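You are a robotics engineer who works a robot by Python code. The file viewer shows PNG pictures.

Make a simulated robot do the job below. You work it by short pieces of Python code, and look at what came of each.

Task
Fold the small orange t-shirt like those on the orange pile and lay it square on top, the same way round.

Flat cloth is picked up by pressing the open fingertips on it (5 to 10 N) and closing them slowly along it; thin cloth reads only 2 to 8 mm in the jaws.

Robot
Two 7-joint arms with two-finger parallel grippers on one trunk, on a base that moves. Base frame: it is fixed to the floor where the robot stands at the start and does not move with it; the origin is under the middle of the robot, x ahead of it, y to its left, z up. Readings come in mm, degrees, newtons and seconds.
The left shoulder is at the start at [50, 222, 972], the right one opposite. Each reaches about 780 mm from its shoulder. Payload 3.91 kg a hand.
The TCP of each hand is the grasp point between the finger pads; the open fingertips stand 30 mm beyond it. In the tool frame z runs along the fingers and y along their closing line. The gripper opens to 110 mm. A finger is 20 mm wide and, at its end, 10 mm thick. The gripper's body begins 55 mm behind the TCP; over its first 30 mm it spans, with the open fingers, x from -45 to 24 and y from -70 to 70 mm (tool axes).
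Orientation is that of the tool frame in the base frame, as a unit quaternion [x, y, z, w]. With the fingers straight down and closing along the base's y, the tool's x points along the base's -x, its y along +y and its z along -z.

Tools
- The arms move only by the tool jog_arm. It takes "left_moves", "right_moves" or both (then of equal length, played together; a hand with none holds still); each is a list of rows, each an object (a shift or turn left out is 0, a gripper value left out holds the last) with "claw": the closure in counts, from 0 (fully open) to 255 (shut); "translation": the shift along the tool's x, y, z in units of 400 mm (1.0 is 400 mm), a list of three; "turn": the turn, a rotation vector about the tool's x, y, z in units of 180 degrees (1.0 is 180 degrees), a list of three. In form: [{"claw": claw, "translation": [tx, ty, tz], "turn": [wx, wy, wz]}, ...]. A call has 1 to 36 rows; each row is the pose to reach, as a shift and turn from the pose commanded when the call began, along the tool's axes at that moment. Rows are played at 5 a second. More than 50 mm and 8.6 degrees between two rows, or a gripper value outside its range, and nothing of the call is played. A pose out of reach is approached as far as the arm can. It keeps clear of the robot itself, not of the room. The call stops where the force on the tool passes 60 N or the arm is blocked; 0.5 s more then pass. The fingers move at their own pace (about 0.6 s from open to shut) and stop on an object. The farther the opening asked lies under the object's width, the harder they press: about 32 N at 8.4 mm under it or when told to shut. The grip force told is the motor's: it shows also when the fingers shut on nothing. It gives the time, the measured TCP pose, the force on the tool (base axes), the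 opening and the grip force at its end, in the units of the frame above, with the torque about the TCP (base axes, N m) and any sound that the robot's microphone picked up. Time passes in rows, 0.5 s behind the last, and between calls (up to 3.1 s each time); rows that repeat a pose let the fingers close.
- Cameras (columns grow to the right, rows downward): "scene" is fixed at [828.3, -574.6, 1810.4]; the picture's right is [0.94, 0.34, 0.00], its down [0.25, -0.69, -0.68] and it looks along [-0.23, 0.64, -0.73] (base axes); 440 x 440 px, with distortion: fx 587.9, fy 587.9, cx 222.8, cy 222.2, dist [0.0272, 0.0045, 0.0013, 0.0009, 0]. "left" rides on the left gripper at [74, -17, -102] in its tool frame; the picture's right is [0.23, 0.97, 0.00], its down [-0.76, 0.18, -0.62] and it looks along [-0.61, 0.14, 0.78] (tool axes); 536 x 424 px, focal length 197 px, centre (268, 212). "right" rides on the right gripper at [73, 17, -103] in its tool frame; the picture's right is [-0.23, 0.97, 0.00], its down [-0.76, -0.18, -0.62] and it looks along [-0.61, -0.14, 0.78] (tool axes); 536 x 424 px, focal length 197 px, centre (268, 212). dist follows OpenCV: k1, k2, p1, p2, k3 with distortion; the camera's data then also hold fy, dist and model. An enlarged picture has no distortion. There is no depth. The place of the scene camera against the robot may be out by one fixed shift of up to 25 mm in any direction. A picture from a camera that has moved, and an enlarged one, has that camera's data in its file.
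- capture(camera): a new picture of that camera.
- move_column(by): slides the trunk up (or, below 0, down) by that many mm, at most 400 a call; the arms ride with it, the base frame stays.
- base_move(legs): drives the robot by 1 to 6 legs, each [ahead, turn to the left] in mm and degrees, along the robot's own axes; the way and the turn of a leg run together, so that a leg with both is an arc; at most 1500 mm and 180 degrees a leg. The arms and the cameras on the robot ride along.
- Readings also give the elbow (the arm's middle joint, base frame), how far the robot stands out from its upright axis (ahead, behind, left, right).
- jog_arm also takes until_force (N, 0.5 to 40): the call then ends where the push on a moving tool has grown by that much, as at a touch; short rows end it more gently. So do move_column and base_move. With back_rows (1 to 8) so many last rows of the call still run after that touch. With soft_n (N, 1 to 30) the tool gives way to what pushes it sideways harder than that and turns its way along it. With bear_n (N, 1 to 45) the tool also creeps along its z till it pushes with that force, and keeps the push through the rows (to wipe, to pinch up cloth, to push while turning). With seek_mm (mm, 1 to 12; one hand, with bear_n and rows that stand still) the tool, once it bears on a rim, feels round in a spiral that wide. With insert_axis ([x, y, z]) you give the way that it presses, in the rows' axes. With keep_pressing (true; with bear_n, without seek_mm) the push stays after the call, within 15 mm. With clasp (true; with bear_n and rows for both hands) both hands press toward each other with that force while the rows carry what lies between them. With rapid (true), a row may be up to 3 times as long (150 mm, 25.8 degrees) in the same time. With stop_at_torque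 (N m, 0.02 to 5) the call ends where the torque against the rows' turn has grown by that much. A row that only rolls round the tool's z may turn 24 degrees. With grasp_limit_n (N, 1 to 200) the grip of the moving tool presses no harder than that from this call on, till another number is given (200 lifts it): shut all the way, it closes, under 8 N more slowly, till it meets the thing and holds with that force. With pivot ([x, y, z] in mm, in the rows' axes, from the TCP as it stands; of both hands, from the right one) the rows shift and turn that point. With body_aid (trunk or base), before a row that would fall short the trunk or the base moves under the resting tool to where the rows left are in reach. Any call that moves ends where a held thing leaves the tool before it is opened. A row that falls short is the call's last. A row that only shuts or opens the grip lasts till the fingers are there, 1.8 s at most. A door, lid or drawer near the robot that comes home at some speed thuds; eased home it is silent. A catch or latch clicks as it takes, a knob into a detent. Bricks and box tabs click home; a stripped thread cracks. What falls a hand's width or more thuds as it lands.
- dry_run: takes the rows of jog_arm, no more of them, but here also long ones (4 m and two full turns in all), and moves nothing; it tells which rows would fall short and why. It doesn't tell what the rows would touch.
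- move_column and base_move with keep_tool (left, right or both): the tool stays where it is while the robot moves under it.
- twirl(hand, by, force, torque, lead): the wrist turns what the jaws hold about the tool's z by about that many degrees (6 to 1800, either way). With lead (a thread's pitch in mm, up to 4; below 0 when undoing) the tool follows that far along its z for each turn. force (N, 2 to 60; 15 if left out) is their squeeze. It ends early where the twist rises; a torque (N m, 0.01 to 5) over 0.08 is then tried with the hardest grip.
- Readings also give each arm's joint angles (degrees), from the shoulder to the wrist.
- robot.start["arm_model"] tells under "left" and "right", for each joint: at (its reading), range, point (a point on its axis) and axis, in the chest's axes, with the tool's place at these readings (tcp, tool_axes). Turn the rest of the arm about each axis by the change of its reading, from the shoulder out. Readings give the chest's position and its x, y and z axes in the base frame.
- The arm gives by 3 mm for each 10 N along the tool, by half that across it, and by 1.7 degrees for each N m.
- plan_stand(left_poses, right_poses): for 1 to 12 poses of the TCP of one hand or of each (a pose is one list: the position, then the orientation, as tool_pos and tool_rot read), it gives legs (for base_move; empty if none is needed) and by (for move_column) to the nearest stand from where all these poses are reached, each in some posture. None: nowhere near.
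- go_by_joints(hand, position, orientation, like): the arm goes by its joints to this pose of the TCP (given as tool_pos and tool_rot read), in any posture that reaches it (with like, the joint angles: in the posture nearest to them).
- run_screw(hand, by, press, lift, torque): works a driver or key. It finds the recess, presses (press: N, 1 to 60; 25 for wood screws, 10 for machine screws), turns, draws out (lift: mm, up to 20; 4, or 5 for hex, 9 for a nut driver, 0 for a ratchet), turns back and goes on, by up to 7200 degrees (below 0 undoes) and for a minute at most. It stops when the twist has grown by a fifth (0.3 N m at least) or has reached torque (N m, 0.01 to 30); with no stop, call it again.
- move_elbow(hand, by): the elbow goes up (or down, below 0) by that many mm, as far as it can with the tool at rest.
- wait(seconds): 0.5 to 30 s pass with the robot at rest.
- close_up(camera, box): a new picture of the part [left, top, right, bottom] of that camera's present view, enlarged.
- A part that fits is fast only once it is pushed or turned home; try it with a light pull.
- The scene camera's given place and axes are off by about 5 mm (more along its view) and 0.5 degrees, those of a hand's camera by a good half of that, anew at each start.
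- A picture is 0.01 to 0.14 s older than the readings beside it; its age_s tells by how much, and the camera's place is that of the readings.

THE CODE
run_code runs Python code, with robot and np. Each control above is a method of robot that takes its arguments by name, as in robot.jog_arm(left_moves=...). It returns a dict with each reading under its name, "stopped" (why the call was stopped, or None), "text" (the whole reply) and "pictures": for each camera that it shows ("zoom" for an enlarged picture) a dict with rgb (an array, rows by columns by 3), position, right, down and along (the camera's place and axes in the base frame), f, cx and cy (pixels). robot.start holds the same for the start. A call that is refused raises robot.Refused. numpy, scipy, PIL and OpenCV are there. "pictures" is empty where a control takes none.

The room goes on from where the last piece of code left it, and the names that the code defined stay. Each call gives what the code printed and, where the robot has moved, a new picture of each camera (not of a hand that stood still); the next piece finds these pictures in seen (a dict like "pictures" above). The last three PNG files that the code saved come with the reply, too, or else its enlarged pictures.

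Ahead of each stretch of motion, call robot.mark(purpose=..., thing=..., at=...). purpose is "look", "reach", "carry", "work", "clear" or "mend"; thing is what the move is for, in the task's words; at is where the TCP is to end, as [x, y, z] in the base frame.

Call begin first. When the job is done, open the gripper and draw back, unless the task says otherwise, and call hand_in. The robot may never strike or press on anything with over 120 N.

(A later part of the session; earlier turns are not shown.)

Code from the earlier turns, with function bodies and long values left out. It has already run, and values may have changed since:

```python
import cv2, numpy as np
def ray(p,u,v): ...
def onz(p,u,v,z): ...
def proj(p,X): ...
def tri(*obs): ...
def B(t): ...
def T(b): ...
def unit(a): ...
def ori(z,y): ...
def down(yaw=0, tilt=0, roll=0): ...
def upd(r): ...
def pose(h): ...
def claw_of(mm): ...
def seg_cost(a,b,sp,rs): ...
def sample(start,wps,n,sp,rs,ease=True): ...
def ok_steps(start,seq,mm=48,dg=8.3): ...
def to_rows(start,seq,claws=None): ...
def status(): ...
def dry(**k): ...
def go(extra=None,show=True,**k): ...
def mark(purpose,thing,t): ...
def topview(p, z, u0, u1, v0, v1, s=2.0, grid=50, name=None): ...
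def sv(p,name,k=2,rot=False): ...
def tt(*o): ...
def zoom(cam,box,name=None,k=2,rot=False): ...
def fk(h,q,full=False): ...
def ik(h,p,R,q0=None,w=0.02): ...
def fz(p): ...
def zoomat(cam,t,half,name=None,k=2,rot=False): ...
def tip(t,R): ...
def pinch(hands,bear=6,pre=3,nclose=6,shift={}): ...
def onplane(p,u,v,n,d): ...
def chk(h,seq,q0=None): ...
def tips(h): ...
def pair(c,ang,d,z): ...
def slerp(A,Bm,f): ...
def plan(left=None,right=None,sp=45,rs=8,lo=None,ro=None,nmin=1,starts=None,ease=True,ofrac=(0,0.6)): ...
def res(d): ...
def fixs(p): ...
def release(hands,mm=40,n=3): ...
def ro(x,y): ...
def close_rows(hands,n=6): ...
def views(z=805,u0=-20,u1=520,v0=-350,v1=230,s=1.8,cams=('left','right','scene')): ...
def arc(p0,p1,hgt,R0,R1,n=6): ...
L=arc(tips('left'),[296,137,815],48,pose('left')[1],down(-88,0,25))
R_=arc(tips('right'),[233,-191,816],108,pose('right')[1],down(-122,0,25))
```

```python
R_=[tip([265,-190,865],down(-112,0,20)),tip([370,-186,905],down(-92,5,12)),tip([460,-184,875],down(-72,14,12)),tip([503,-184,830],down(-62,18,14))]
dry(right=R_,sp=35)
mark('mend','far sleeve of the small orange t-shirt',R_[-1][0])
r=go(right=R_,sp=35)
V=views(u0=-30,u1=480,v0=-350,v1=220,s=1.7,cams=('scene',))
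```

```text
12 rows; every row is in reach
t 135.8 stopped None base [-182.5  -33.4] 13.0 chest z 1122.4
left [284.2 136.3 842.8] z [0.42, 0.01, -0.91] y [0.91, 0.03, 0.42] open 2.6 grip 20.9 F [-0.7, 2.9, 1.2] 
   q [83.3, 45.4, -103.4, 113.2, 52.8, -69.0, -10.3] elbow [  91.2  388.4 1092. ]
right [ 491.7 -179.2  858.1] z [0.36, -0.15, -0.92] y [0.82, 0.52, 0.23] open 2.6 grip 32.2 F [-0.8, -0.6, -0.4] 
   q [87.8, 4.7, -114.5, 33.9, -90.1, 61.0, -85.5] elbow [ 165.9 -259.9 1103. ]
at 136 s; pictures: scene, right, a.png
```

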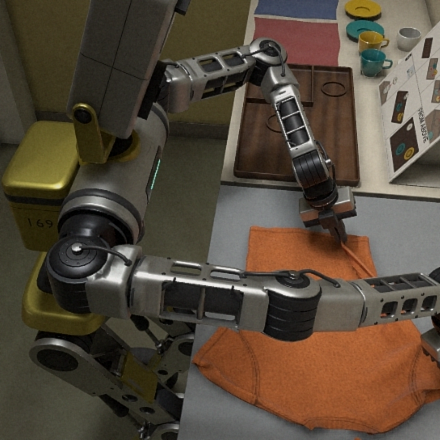

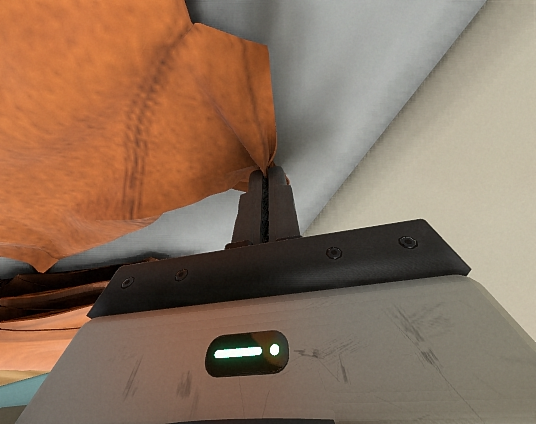

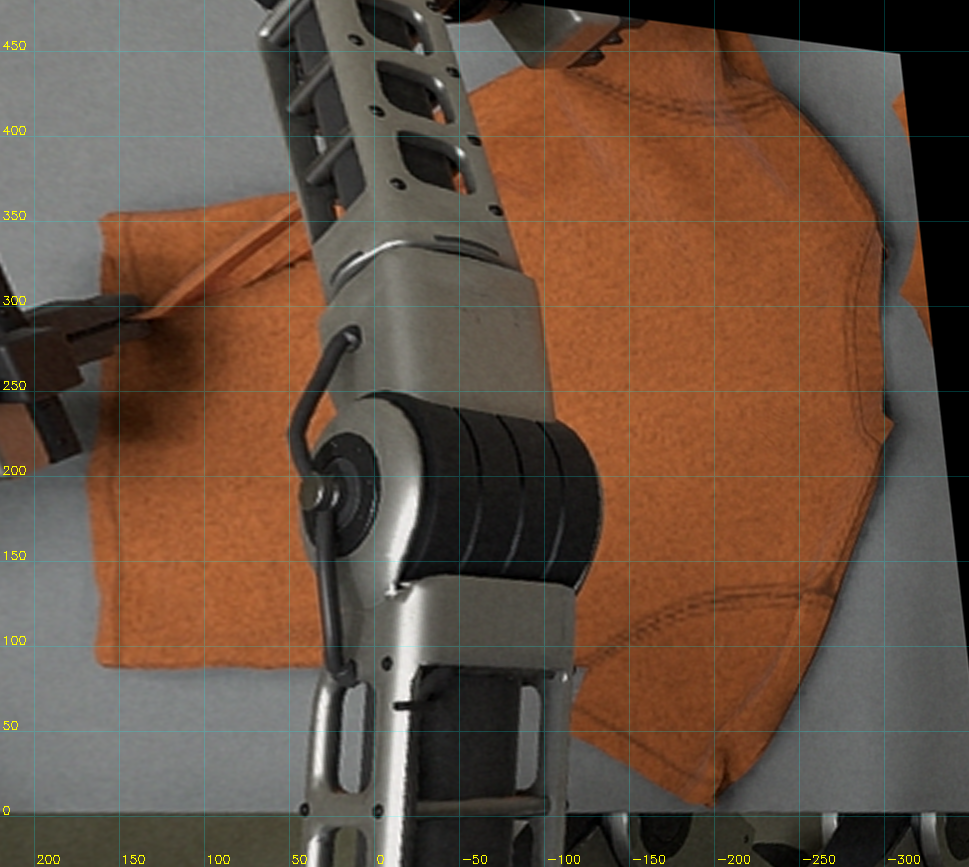

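```python
R_=[tip([470,-187,852],down(-72,12,14)),tip([400,-191,858],down(-92,5,18)),tip([330,-194,848],down(-108,0,23)),tip([275,-196,832],down(-118,0,25))]
mark('work','far side of the small orange t-shirt',R_[-1][0])
r=go(right=R_,sp=22,rs=6)
V=views(u0=100,u1=480,v0=-350,v1=220,s=1.8,cams=('scene',))
m2=zoom('right',[130,0,460,260],'b.png',rot=True)
```

```text
t 139.0 stopped None base [-182.5  -33.4] 13.0 chest z 1123.9
left [284.2 136.5 842.6] z [0.42, 0.01, -0.91] y [0.91, 0.03, 0.42] open 2.5 grip 20.5 F [-0.5, 0.1, 1.1] 
   q [83.1, 45.3, -103.5, 113.1, 52.6, -68.8, -10.2] elbow [  91.2  388.4 1093. ]
right [ 263.7 -191.2  859.6] z [0.37, -0.2, -0.9] y [0.8, -0.43, 0.43] open 2.6 grip 31.9 F [1.8, -0.2, -1.0] 
   q [102.6, 31.8, -123.6, 114.1, -116.1, 71.3, 27.7] elbow [ 126.  -396.4 1170. ]
at 139 s; pictures: scene, right, a.png, b.png
```

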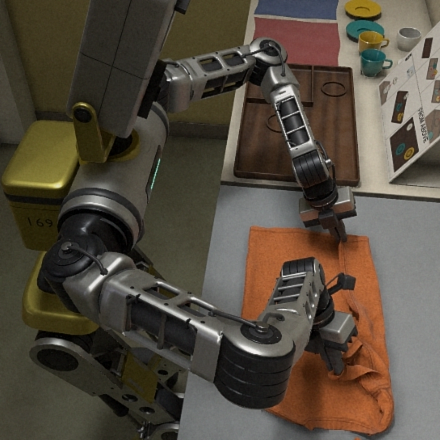

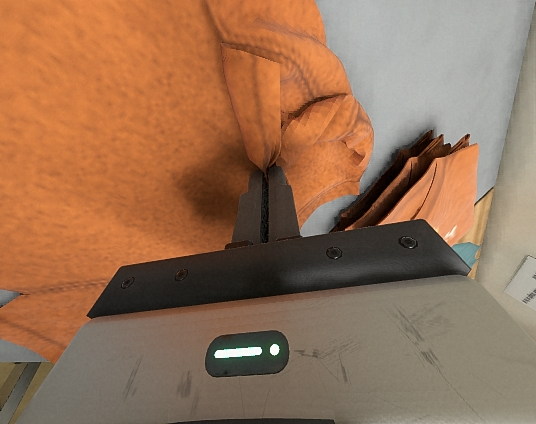

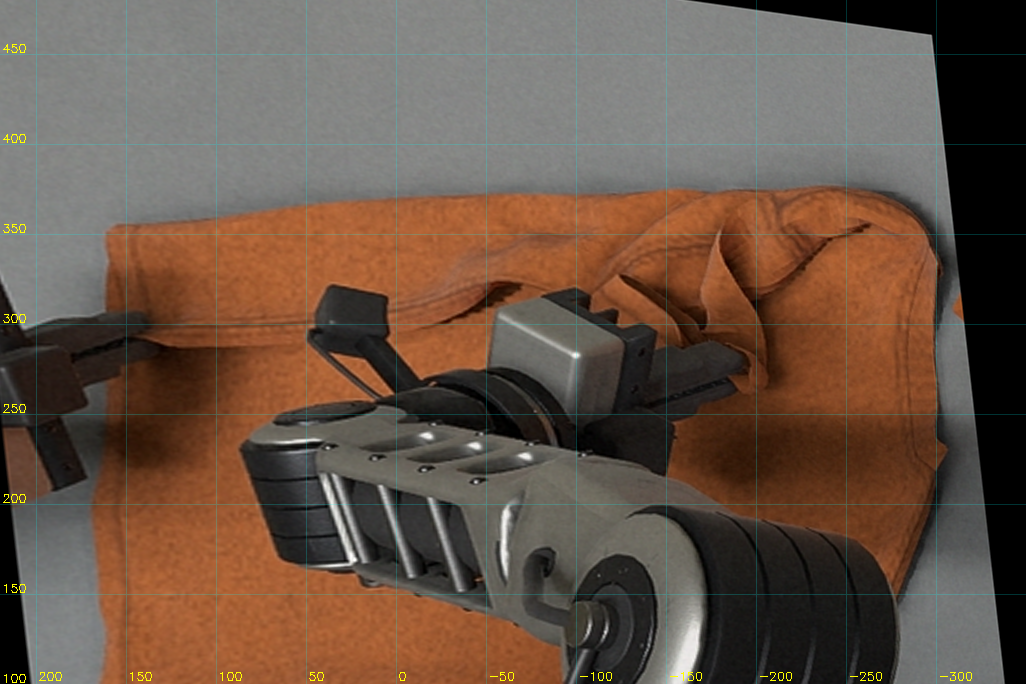

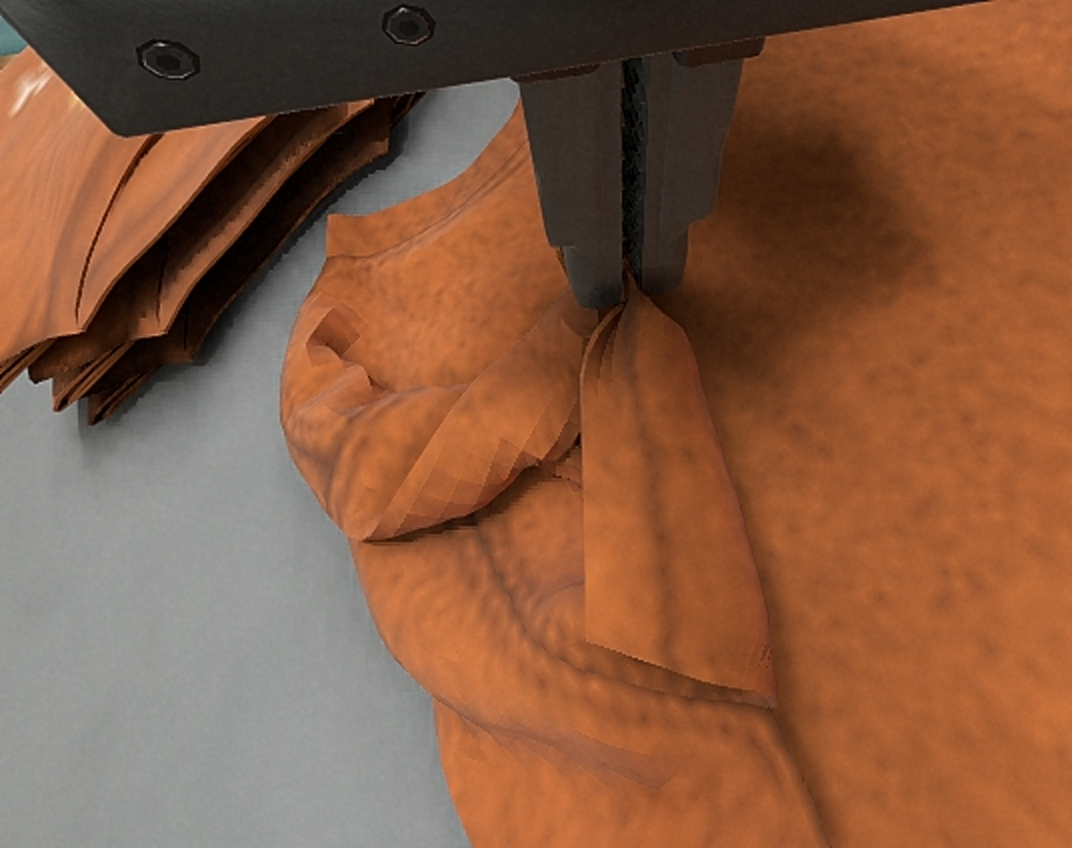

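```python
R_=[tip([240,-198,819],down(-122,0,28))]
r=go(right=R_,sp=10,rs=4)
V=views(u0=100,u1=480,v0=-350,v1=220,s=1.8,cams=('scene',))
m2=zoom('right',[130,0,460,260],'b.png',rot=True)
```

```text
t 140.3 stopped None base [-182.5  -33.4] 13.0 chest z 1123.9
left [284.  136.5 842.8] z [0.42, 0.01, -0.91] y [0.91, 0.03, 0.42] open 2.5 grip 20.5 F [-0.5, 0.1, 1.2] 
   q [83.1, 45.3, -103.5, 113.1, 52.6, -68.8, -10.2] elbow [  91.2  388.4 1093. ]
right [ 228.7 -190.   845.3] z [0.39, -0.24, -0.89] y [0.75, -0.47, 0.46] open 2.6 grip 31.2 F [2.2, 1.2, -0.1] 
   q [100.1, 30.7, -124.8, 120.6, -122.0, 76.5, 40.1] elbow [ 130.1 -392.2 1159. ]
at 141 s; pictures: scene, right, a.png, b.png
```

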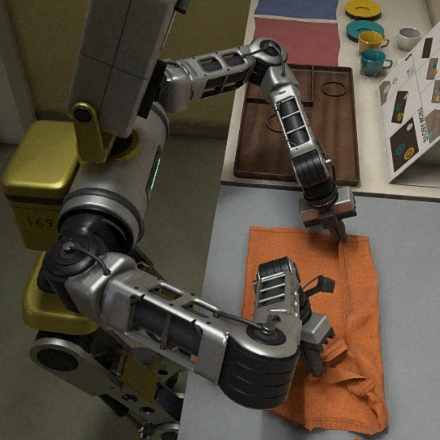

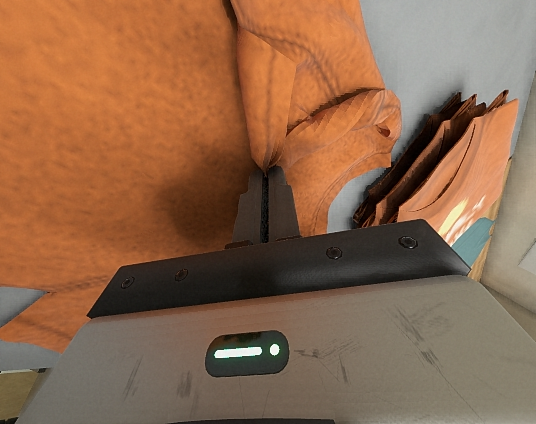

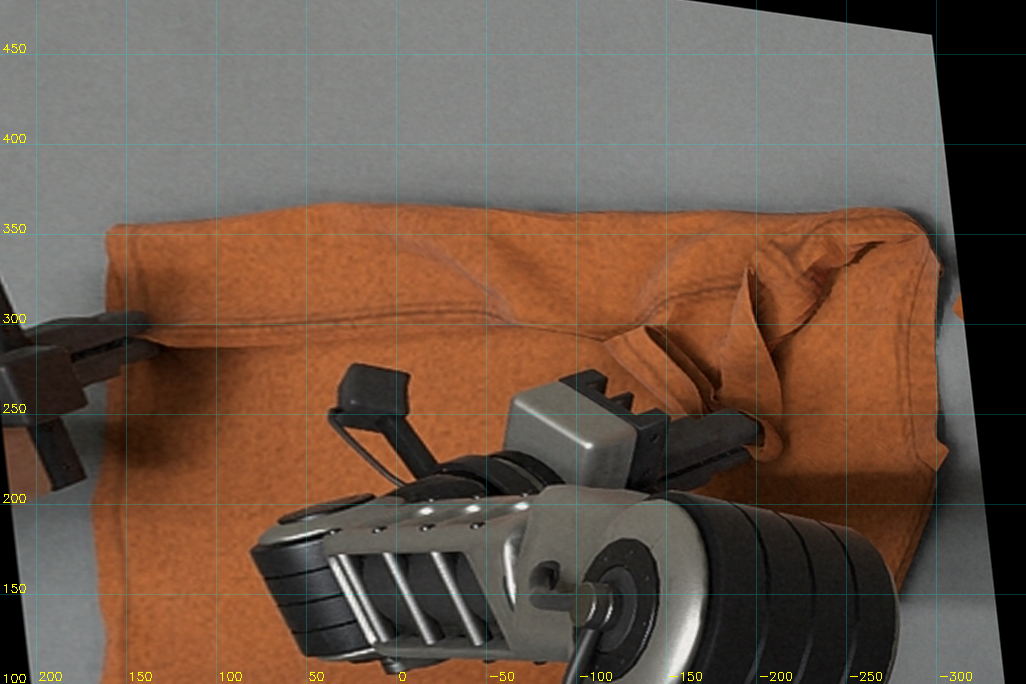

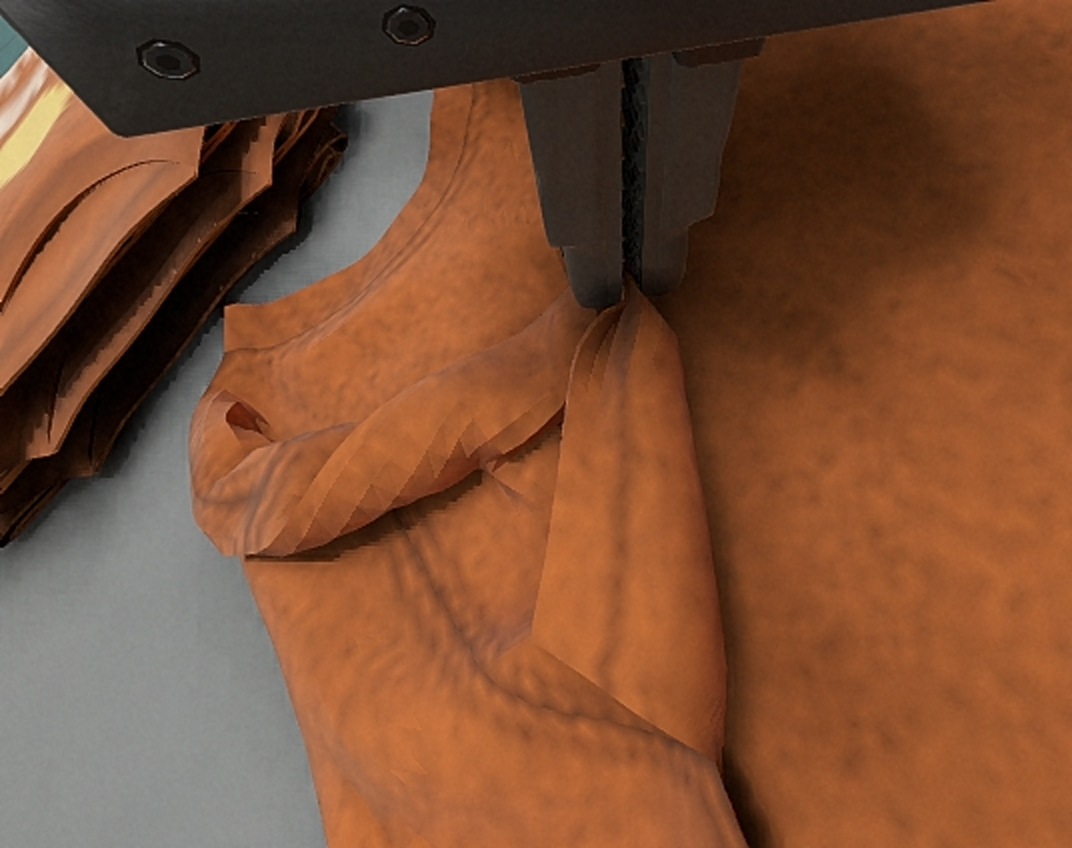

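```python
mark('clear','small orange t-shirt',[215,-250,960])
release(['left','right'],22)
def back(h,d):
    p,R=pose(h);return (p-d*R[:,2],R)
L=[back('left',45),tip([120,150,960],down(-90,0,5))]
R_=[back('right',45),tip([225,-235,940],down(-60,0,0))]
r=go(left=L,right=R_)
V=views(u0=0,u1=420,v0=-350,v1=220,s=1.8,cams=('scene','right'))
m2=zoomat('right',[300,-210,810],130,'c.png',rot=True)
```

```text
t 143.9 stopped None base [-182.5  -33.4] 13.0 chest z 1123.9
left [116.4 150.  989.7] z [0.09, -0.0, -1.0] y [1.0, 0.0, 0.09] open 21.5 grip 0.0 F [1.1, 2.4, 1.1] 
   q [103.2, 58.0, -89.7, 139.7, 98.1, -91.3, -7.9] elbow [  40.1  432.6 1164. ]
right [ 225.2 -235.   970.2] z [-0.01, 0.0, -1.0] y [0.87, 0.5, -0.01] open 21.6 grip 0.1 F [-0.3, 0.9, -1.8] 
   q [114.6, 49.2, -113.2, 112.1, -76.5, 80.6, -61.7] elbow [  60.7 -467.1 1203. ]
at 144 s; pictures: scene, right, left, a.png, b.png, c.png
```

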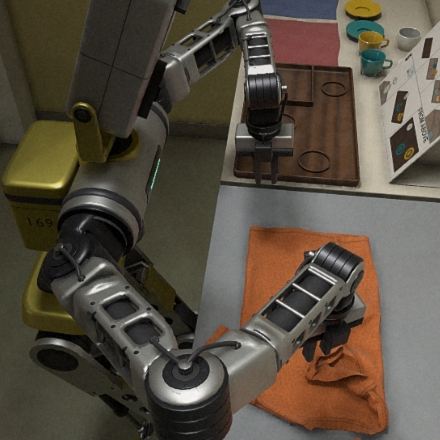

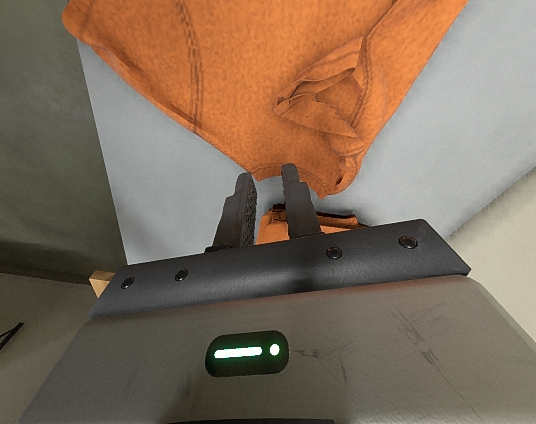

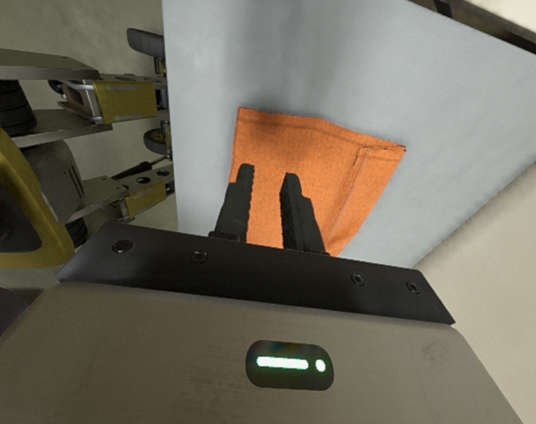

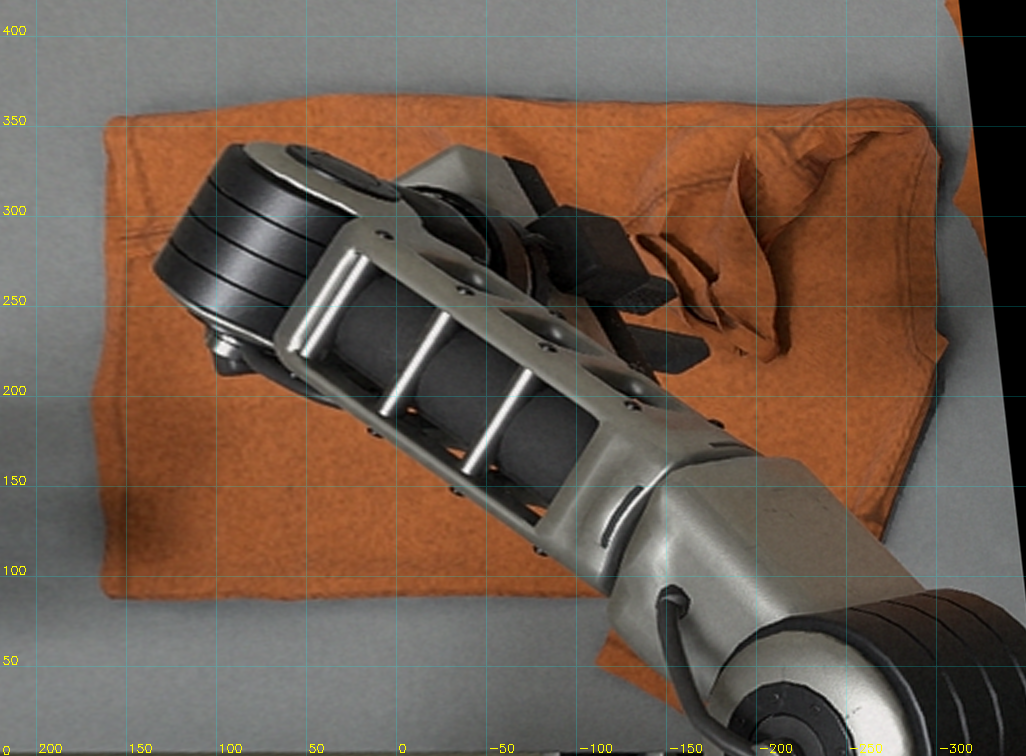

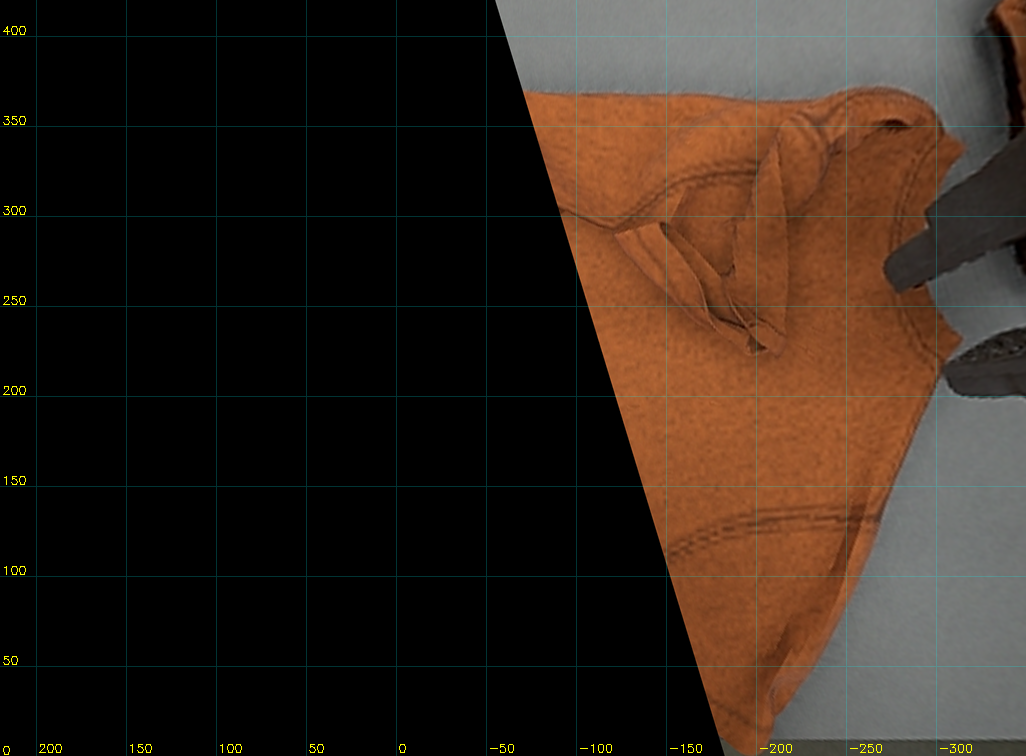

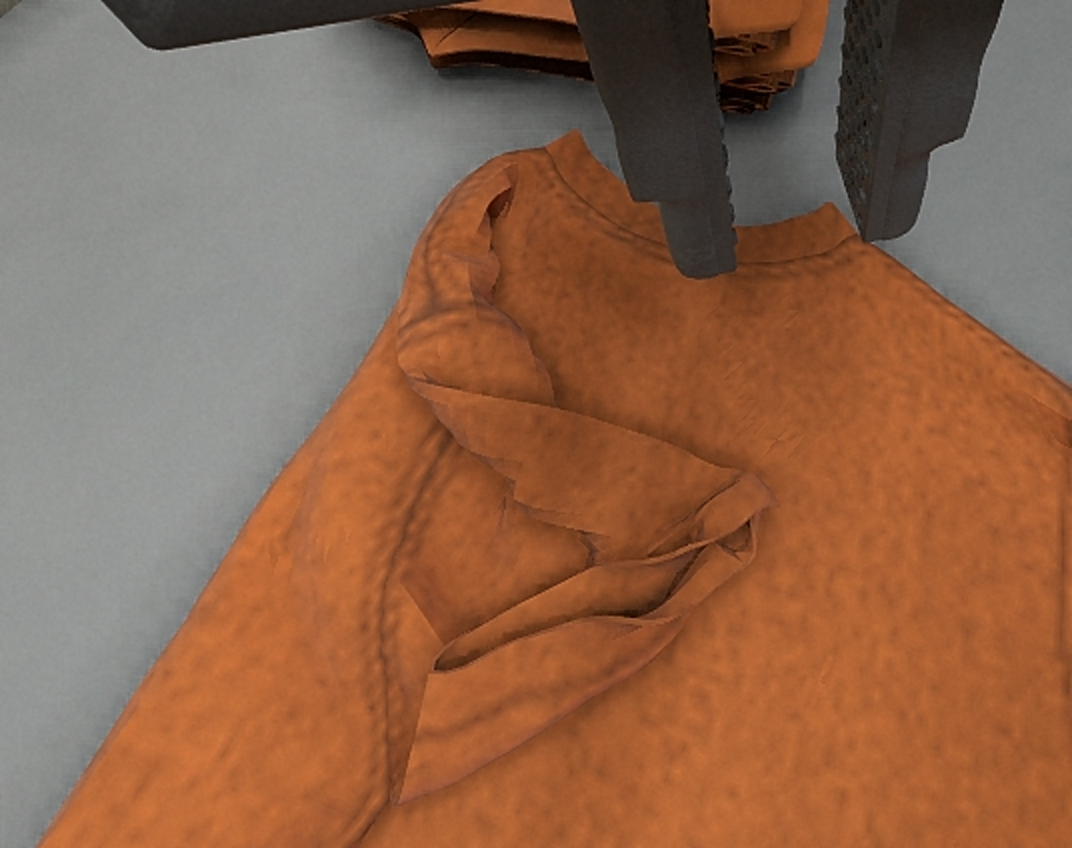

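```python
k2=fixs(zoom('scene',[300,335,405,440],'a.png'))
k1=zoom('right',[300,110,400,200],'b.png',rot=True)
```

```text
at 144 s; pictures: a.png, b.png
```

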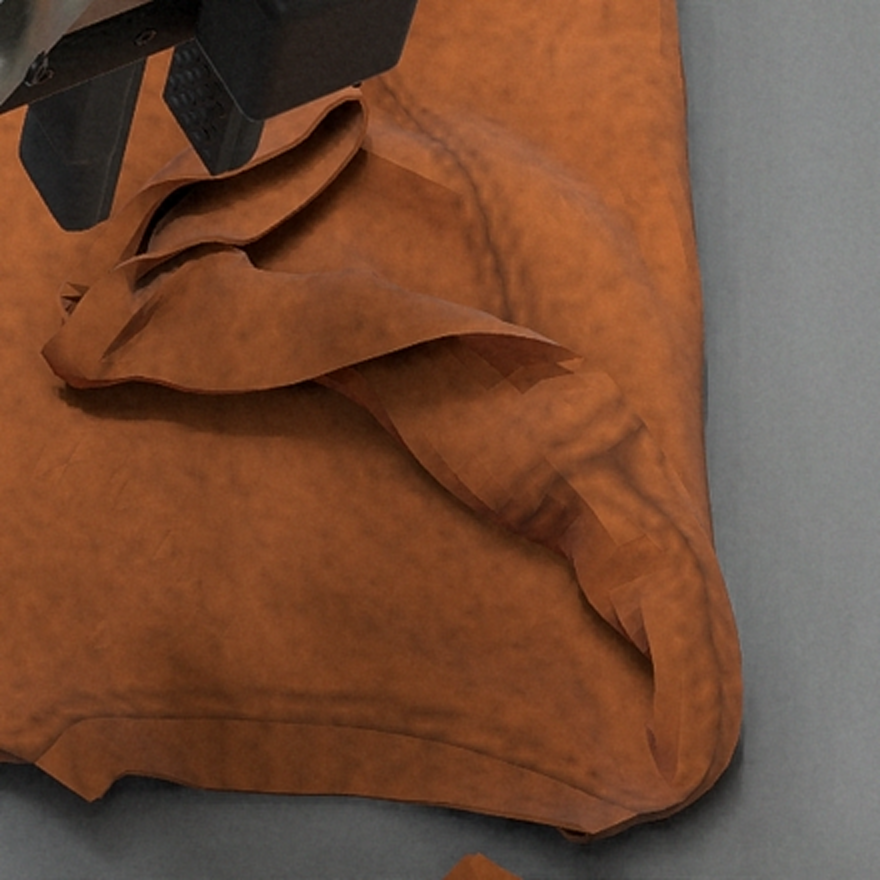

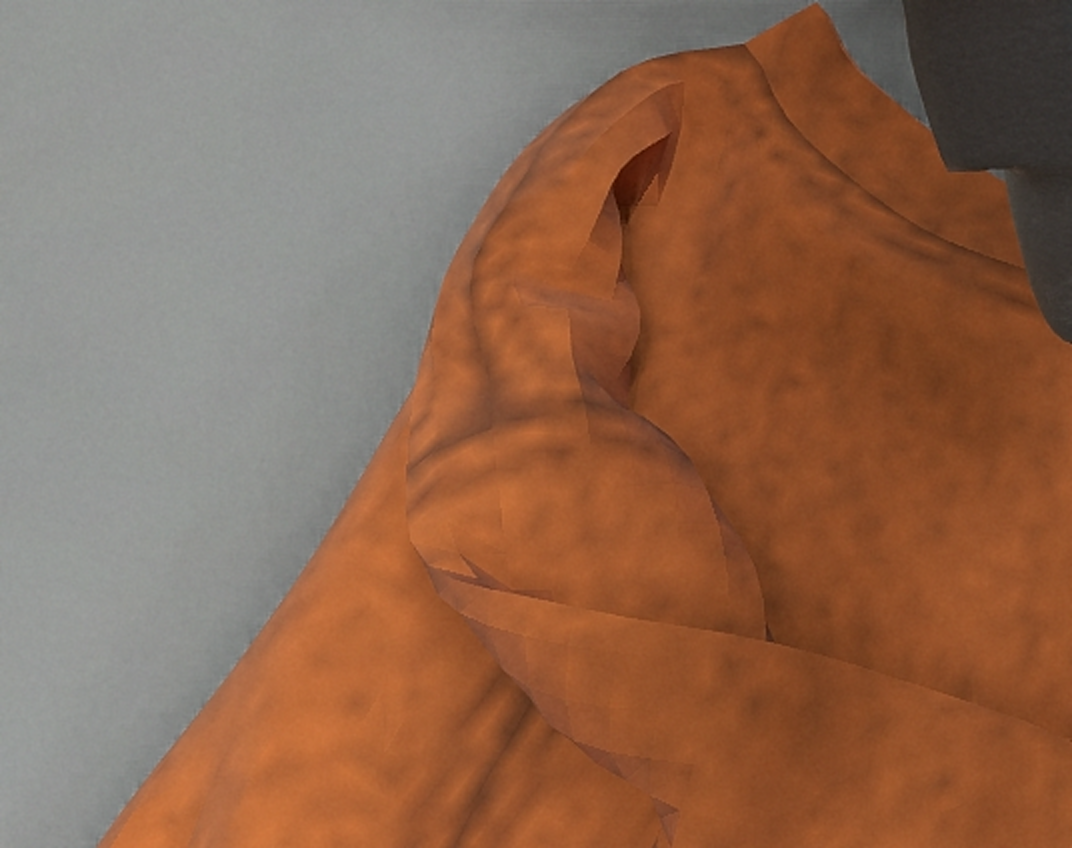

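```python
print('E',tt((k1,*ro(492,420)),(k2,603/2,455/2)))
print('cone',tt((k1,*ro(432,570)),(k2,582/2,360/2)))
print('inner seam end',tt((k1,*ro(690,465)),(k2,505/2,520/2)))
print('fold end',tt((k1,*ro(682,85)),(k2,670/2,782/2)))
print('collar base',tt((k1,*ro(746,45)),(k2,635/2,812/2)))
print('collar tip',tt((k1,*ro(818,5)),(k2,592/2,832/2)))
print('sleeve tip',tt((m2,*ro(772,500)),(k2,43/2,353/2)))
print('C',tt((m2,*ro(436,668)),(k2,360/2,95/2)))
print('near collar tip',tt((m2,*ro(830,203)),(k2,95/2,800/2)))
```

```text
E (array([ 337.1, -228.3,  828.3]), [2.0, 2.0])
cone (array([ 332.9, -207.8,  830.2]), [1.4, 1.4])
inner seam end (array([ 318.3, -235.7,  808. ]), [0.6, 0.6])
fold end (array([ 349.1, -292.2,  811.7]), [1.1, 1.1])
collar base (array([ 341. , -300.8,  814.7]), [1.2, 1.2])
collar tip (array([ 330.7, -308.6,  820.1]), [1.0, 1.0])
sleeve tip (array([ 220.3, -210.4,  813.3]), [2.2, 2.2])
C (array([ 286.4, -149. ,  832.3]), [0.8, 0.8])
near collar tip (array([ 231.4, -310.2,  812.9]), [0.9, 0.9])
at 144 s; pictures: none, as the robot has not moved
```

```python
R_=[tip([335,-229,870],down(-84)),tip([336,-228,816],down(-85))]
mark('mend','far shoulder of the small orange t-shirt',R_[-1][0])
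r=go(right=R_,ro=34,sp=32,show=False)
m1=zoomat('right',[336,-228,822],100,'a.png',rot=True)
r=close_rows(['right'],4)
m2=zoomat('right',[336,-228,822],100,'b.png',rot=True)
```

```text
t 147.8 stopped None base [-182.5  -33.4] 13.0 chest z 1122.7
left [116.7 149.9 989.5] z [0.09, -0.0, -1.0] y [1.0, 0.0, 0.09] open 21.5 grip 0.1 F [0.2, 1.8, 0.9] 
   q [103.3, 57.9, -89.6, 139.5, 98.3, -91.4, -7.9] elbow [  41.1  432.4 1163. ]
right [ 336.1 -228.   846.3] z [0.0, 0.0, -1.0] y [1.0, 0.09, 0.0] open 2.5 grip 24.0 F [0.5, 1.0, 0.7] 
   q [97.0, 32.2, -118.5, 79.6, -79.0, 66.8, -51.4] elbow [ 128.7 -398.  1145. ]
at 148 s; pictures: scene, right, a.png, b.png
```

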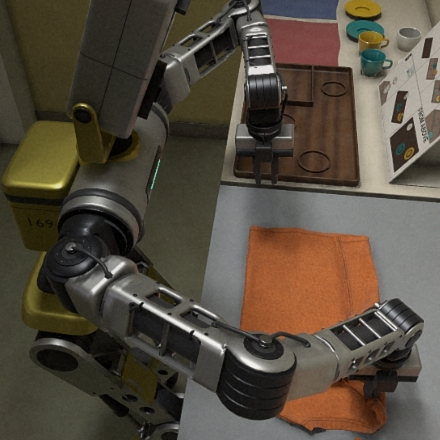

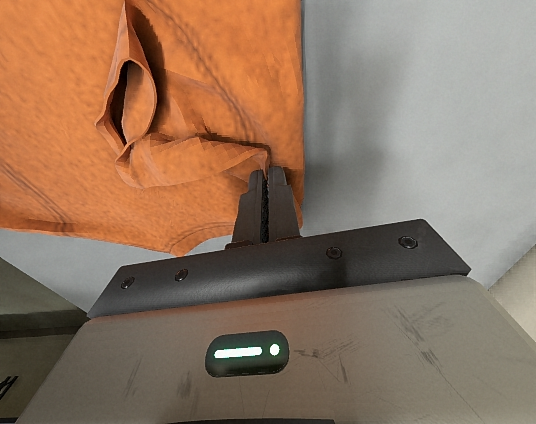

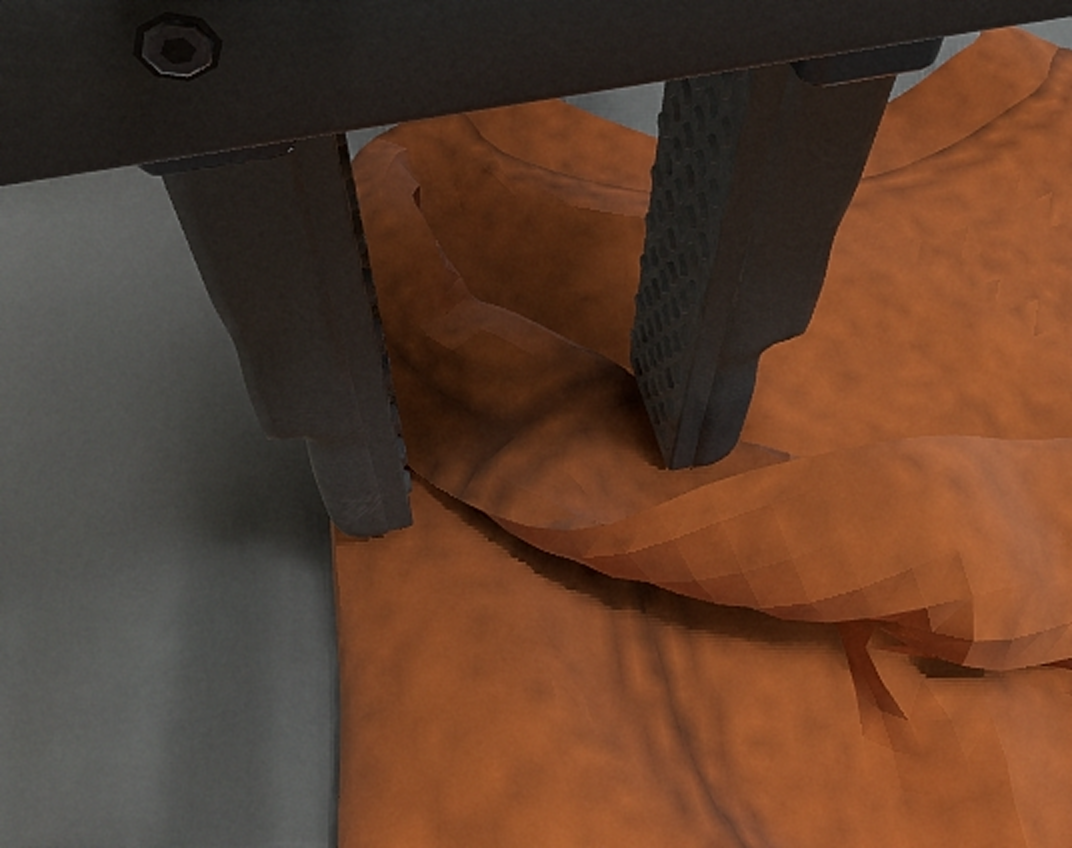

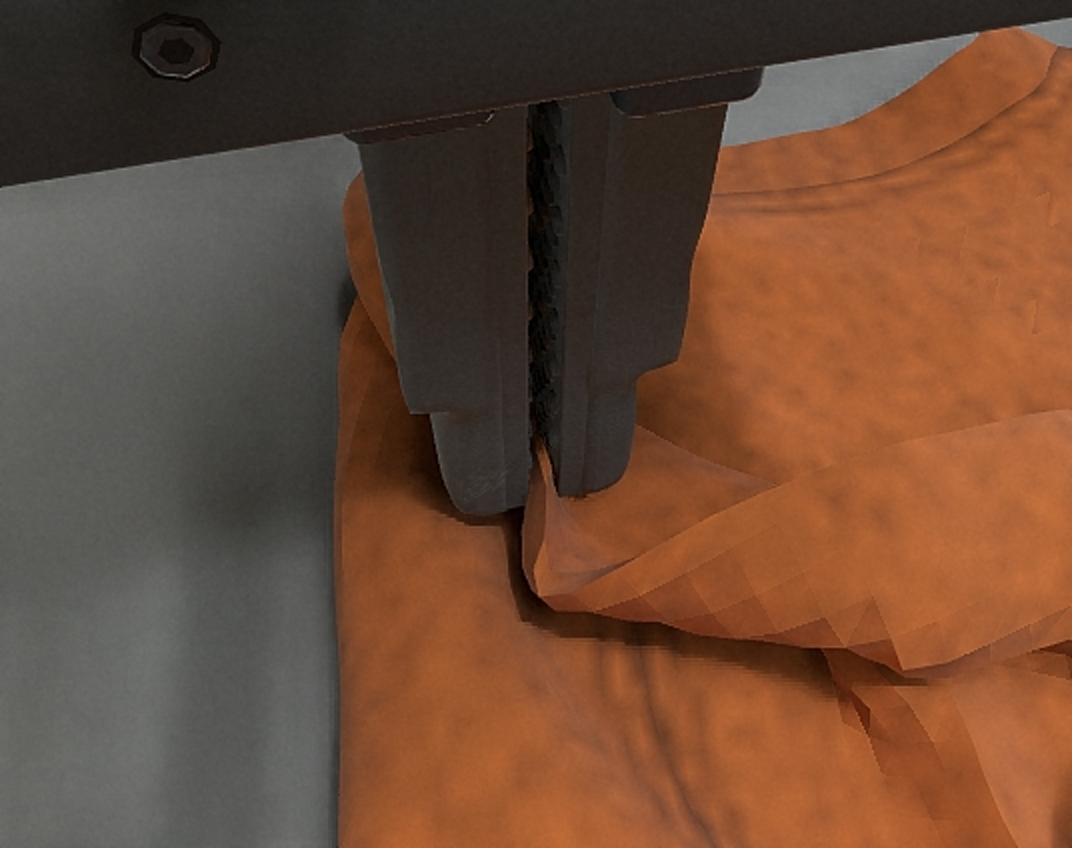

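```python
R_=[tip([345,-245,850],down(-80)),tip([392,-260,848],down(-75))]
r=go(right=R_,sp=18,rs=6)
V=views(u0=150,u1=480,v0=-350,v1=0,s=2.5,cams=('scene',))
m2=zoom('right',[60,0,400,268],'b.png',rot=True)
```

```text
t 149.4 stopped None base [-182.5  -33.4] 13.0 chest z 1122.7
left [116.8 149.9 989.5] z [0.09, -0.0, -1.0] y [1.0, 0.0, 0.09] open 21.5 grip 0.1 F [1.1, 2.4, 0.5] 
   q [103.3, 57.9, -89.6, 139.5, 98.3, -91.4, -7.9] elbow [  41.1  432.4 1163. ]
right [ 391.8 -260.   878.4] z [-0.0, -0.0, -1.0] y [0.97, 0.26, -0.0] open 2.4 grip 24.6 F [-0.7, 0.6, -0.9] 
   q [95.7, 28.0, -114.0, 60.3, -74.6, 74.3, -76.0] elbow [ 138.7 -377.8 1142. ]
at 150 s; pictures: scene, right, a.png, b.png
```

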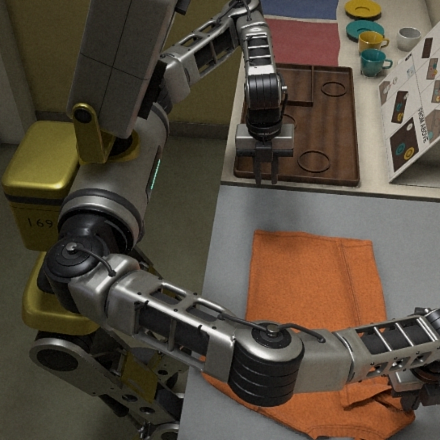

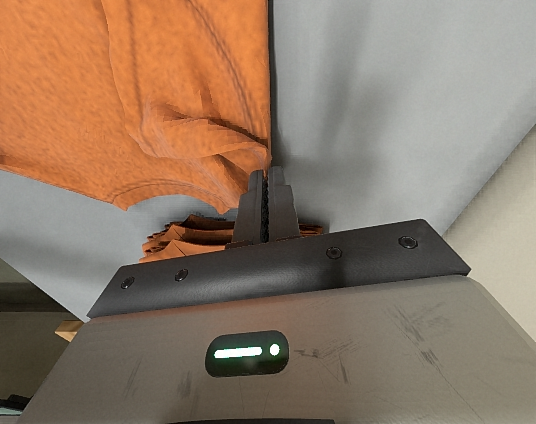

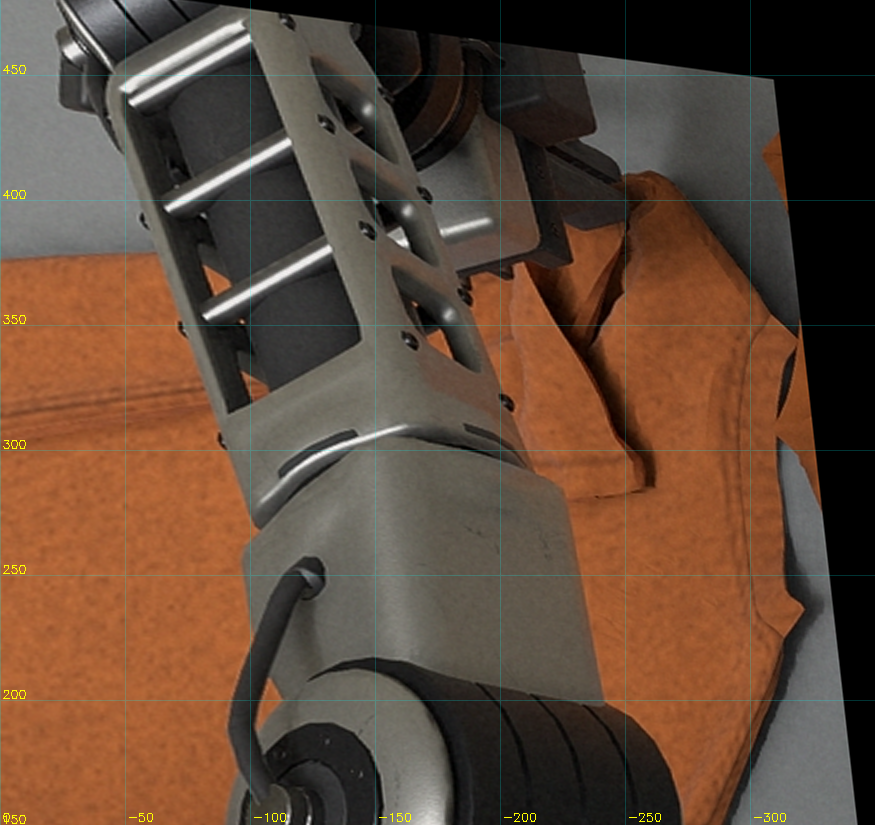

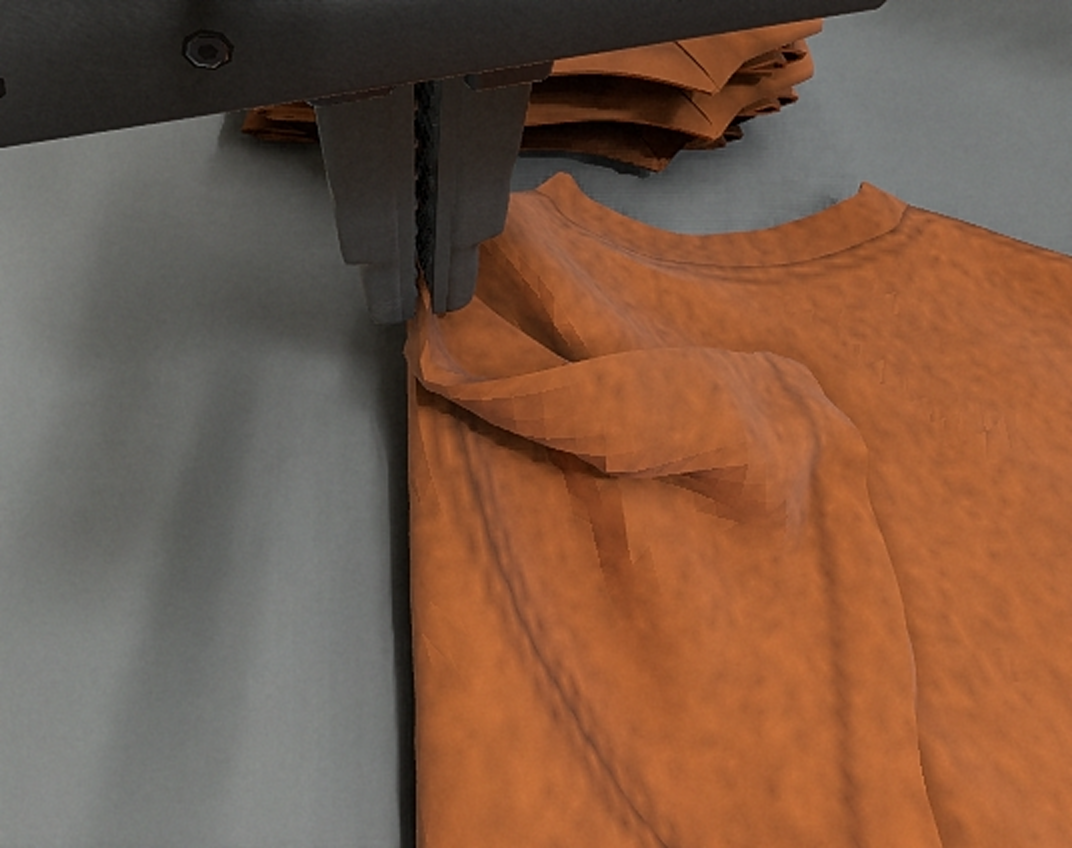

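```python
R_=[tip([368,-264,842],down(-58,0,8)),tip([345,-265,818],down(-42,0,16))]
mark('work','far shoulder of the small orange t-shirt',R_[-1][0])
r=go(right=R_,sp=14,rs=7)
V=views(u0=150,u1=480,v0=-350,v1=0,s=2.5,cams=('scene',))
m2=zoom('right',[60,0,460,268],'b.png',rot=True)
topview(m2,808,150,480,-350,0,s=2.5,name='c.png')
```

```text
t 151.8 stopped None base [-182.5  -33.3] 13.0 chest z 1123.1
left [116.8 150.  989.4] z [0.09, -0.0, -1.0] y [1.0, 0.0, 0.09] open 21.5 grip 0.0 F [-0.2, 2.0, 1.1] 
   q [103.3, 57.9, -89.7, 139.6, 98.2, -91.3, -7.9] elbow [  40.1  432.6 1163. ]
right [ 340.3 -271.5  846.5] z [0.19, 0.2, -0.96] y [0.64, 0.72, 0.28] open 2.5 grip 24.1 F [1.0, 0.4, 1.6] 
   q [94.2, 47.8, -114.2, 87.7, -83.0, 53.3, -101.4] elbow [  81.5 -461.8 1131. ]
at 152 s; pictures: scene, right, a.png, b.png, c.png
```

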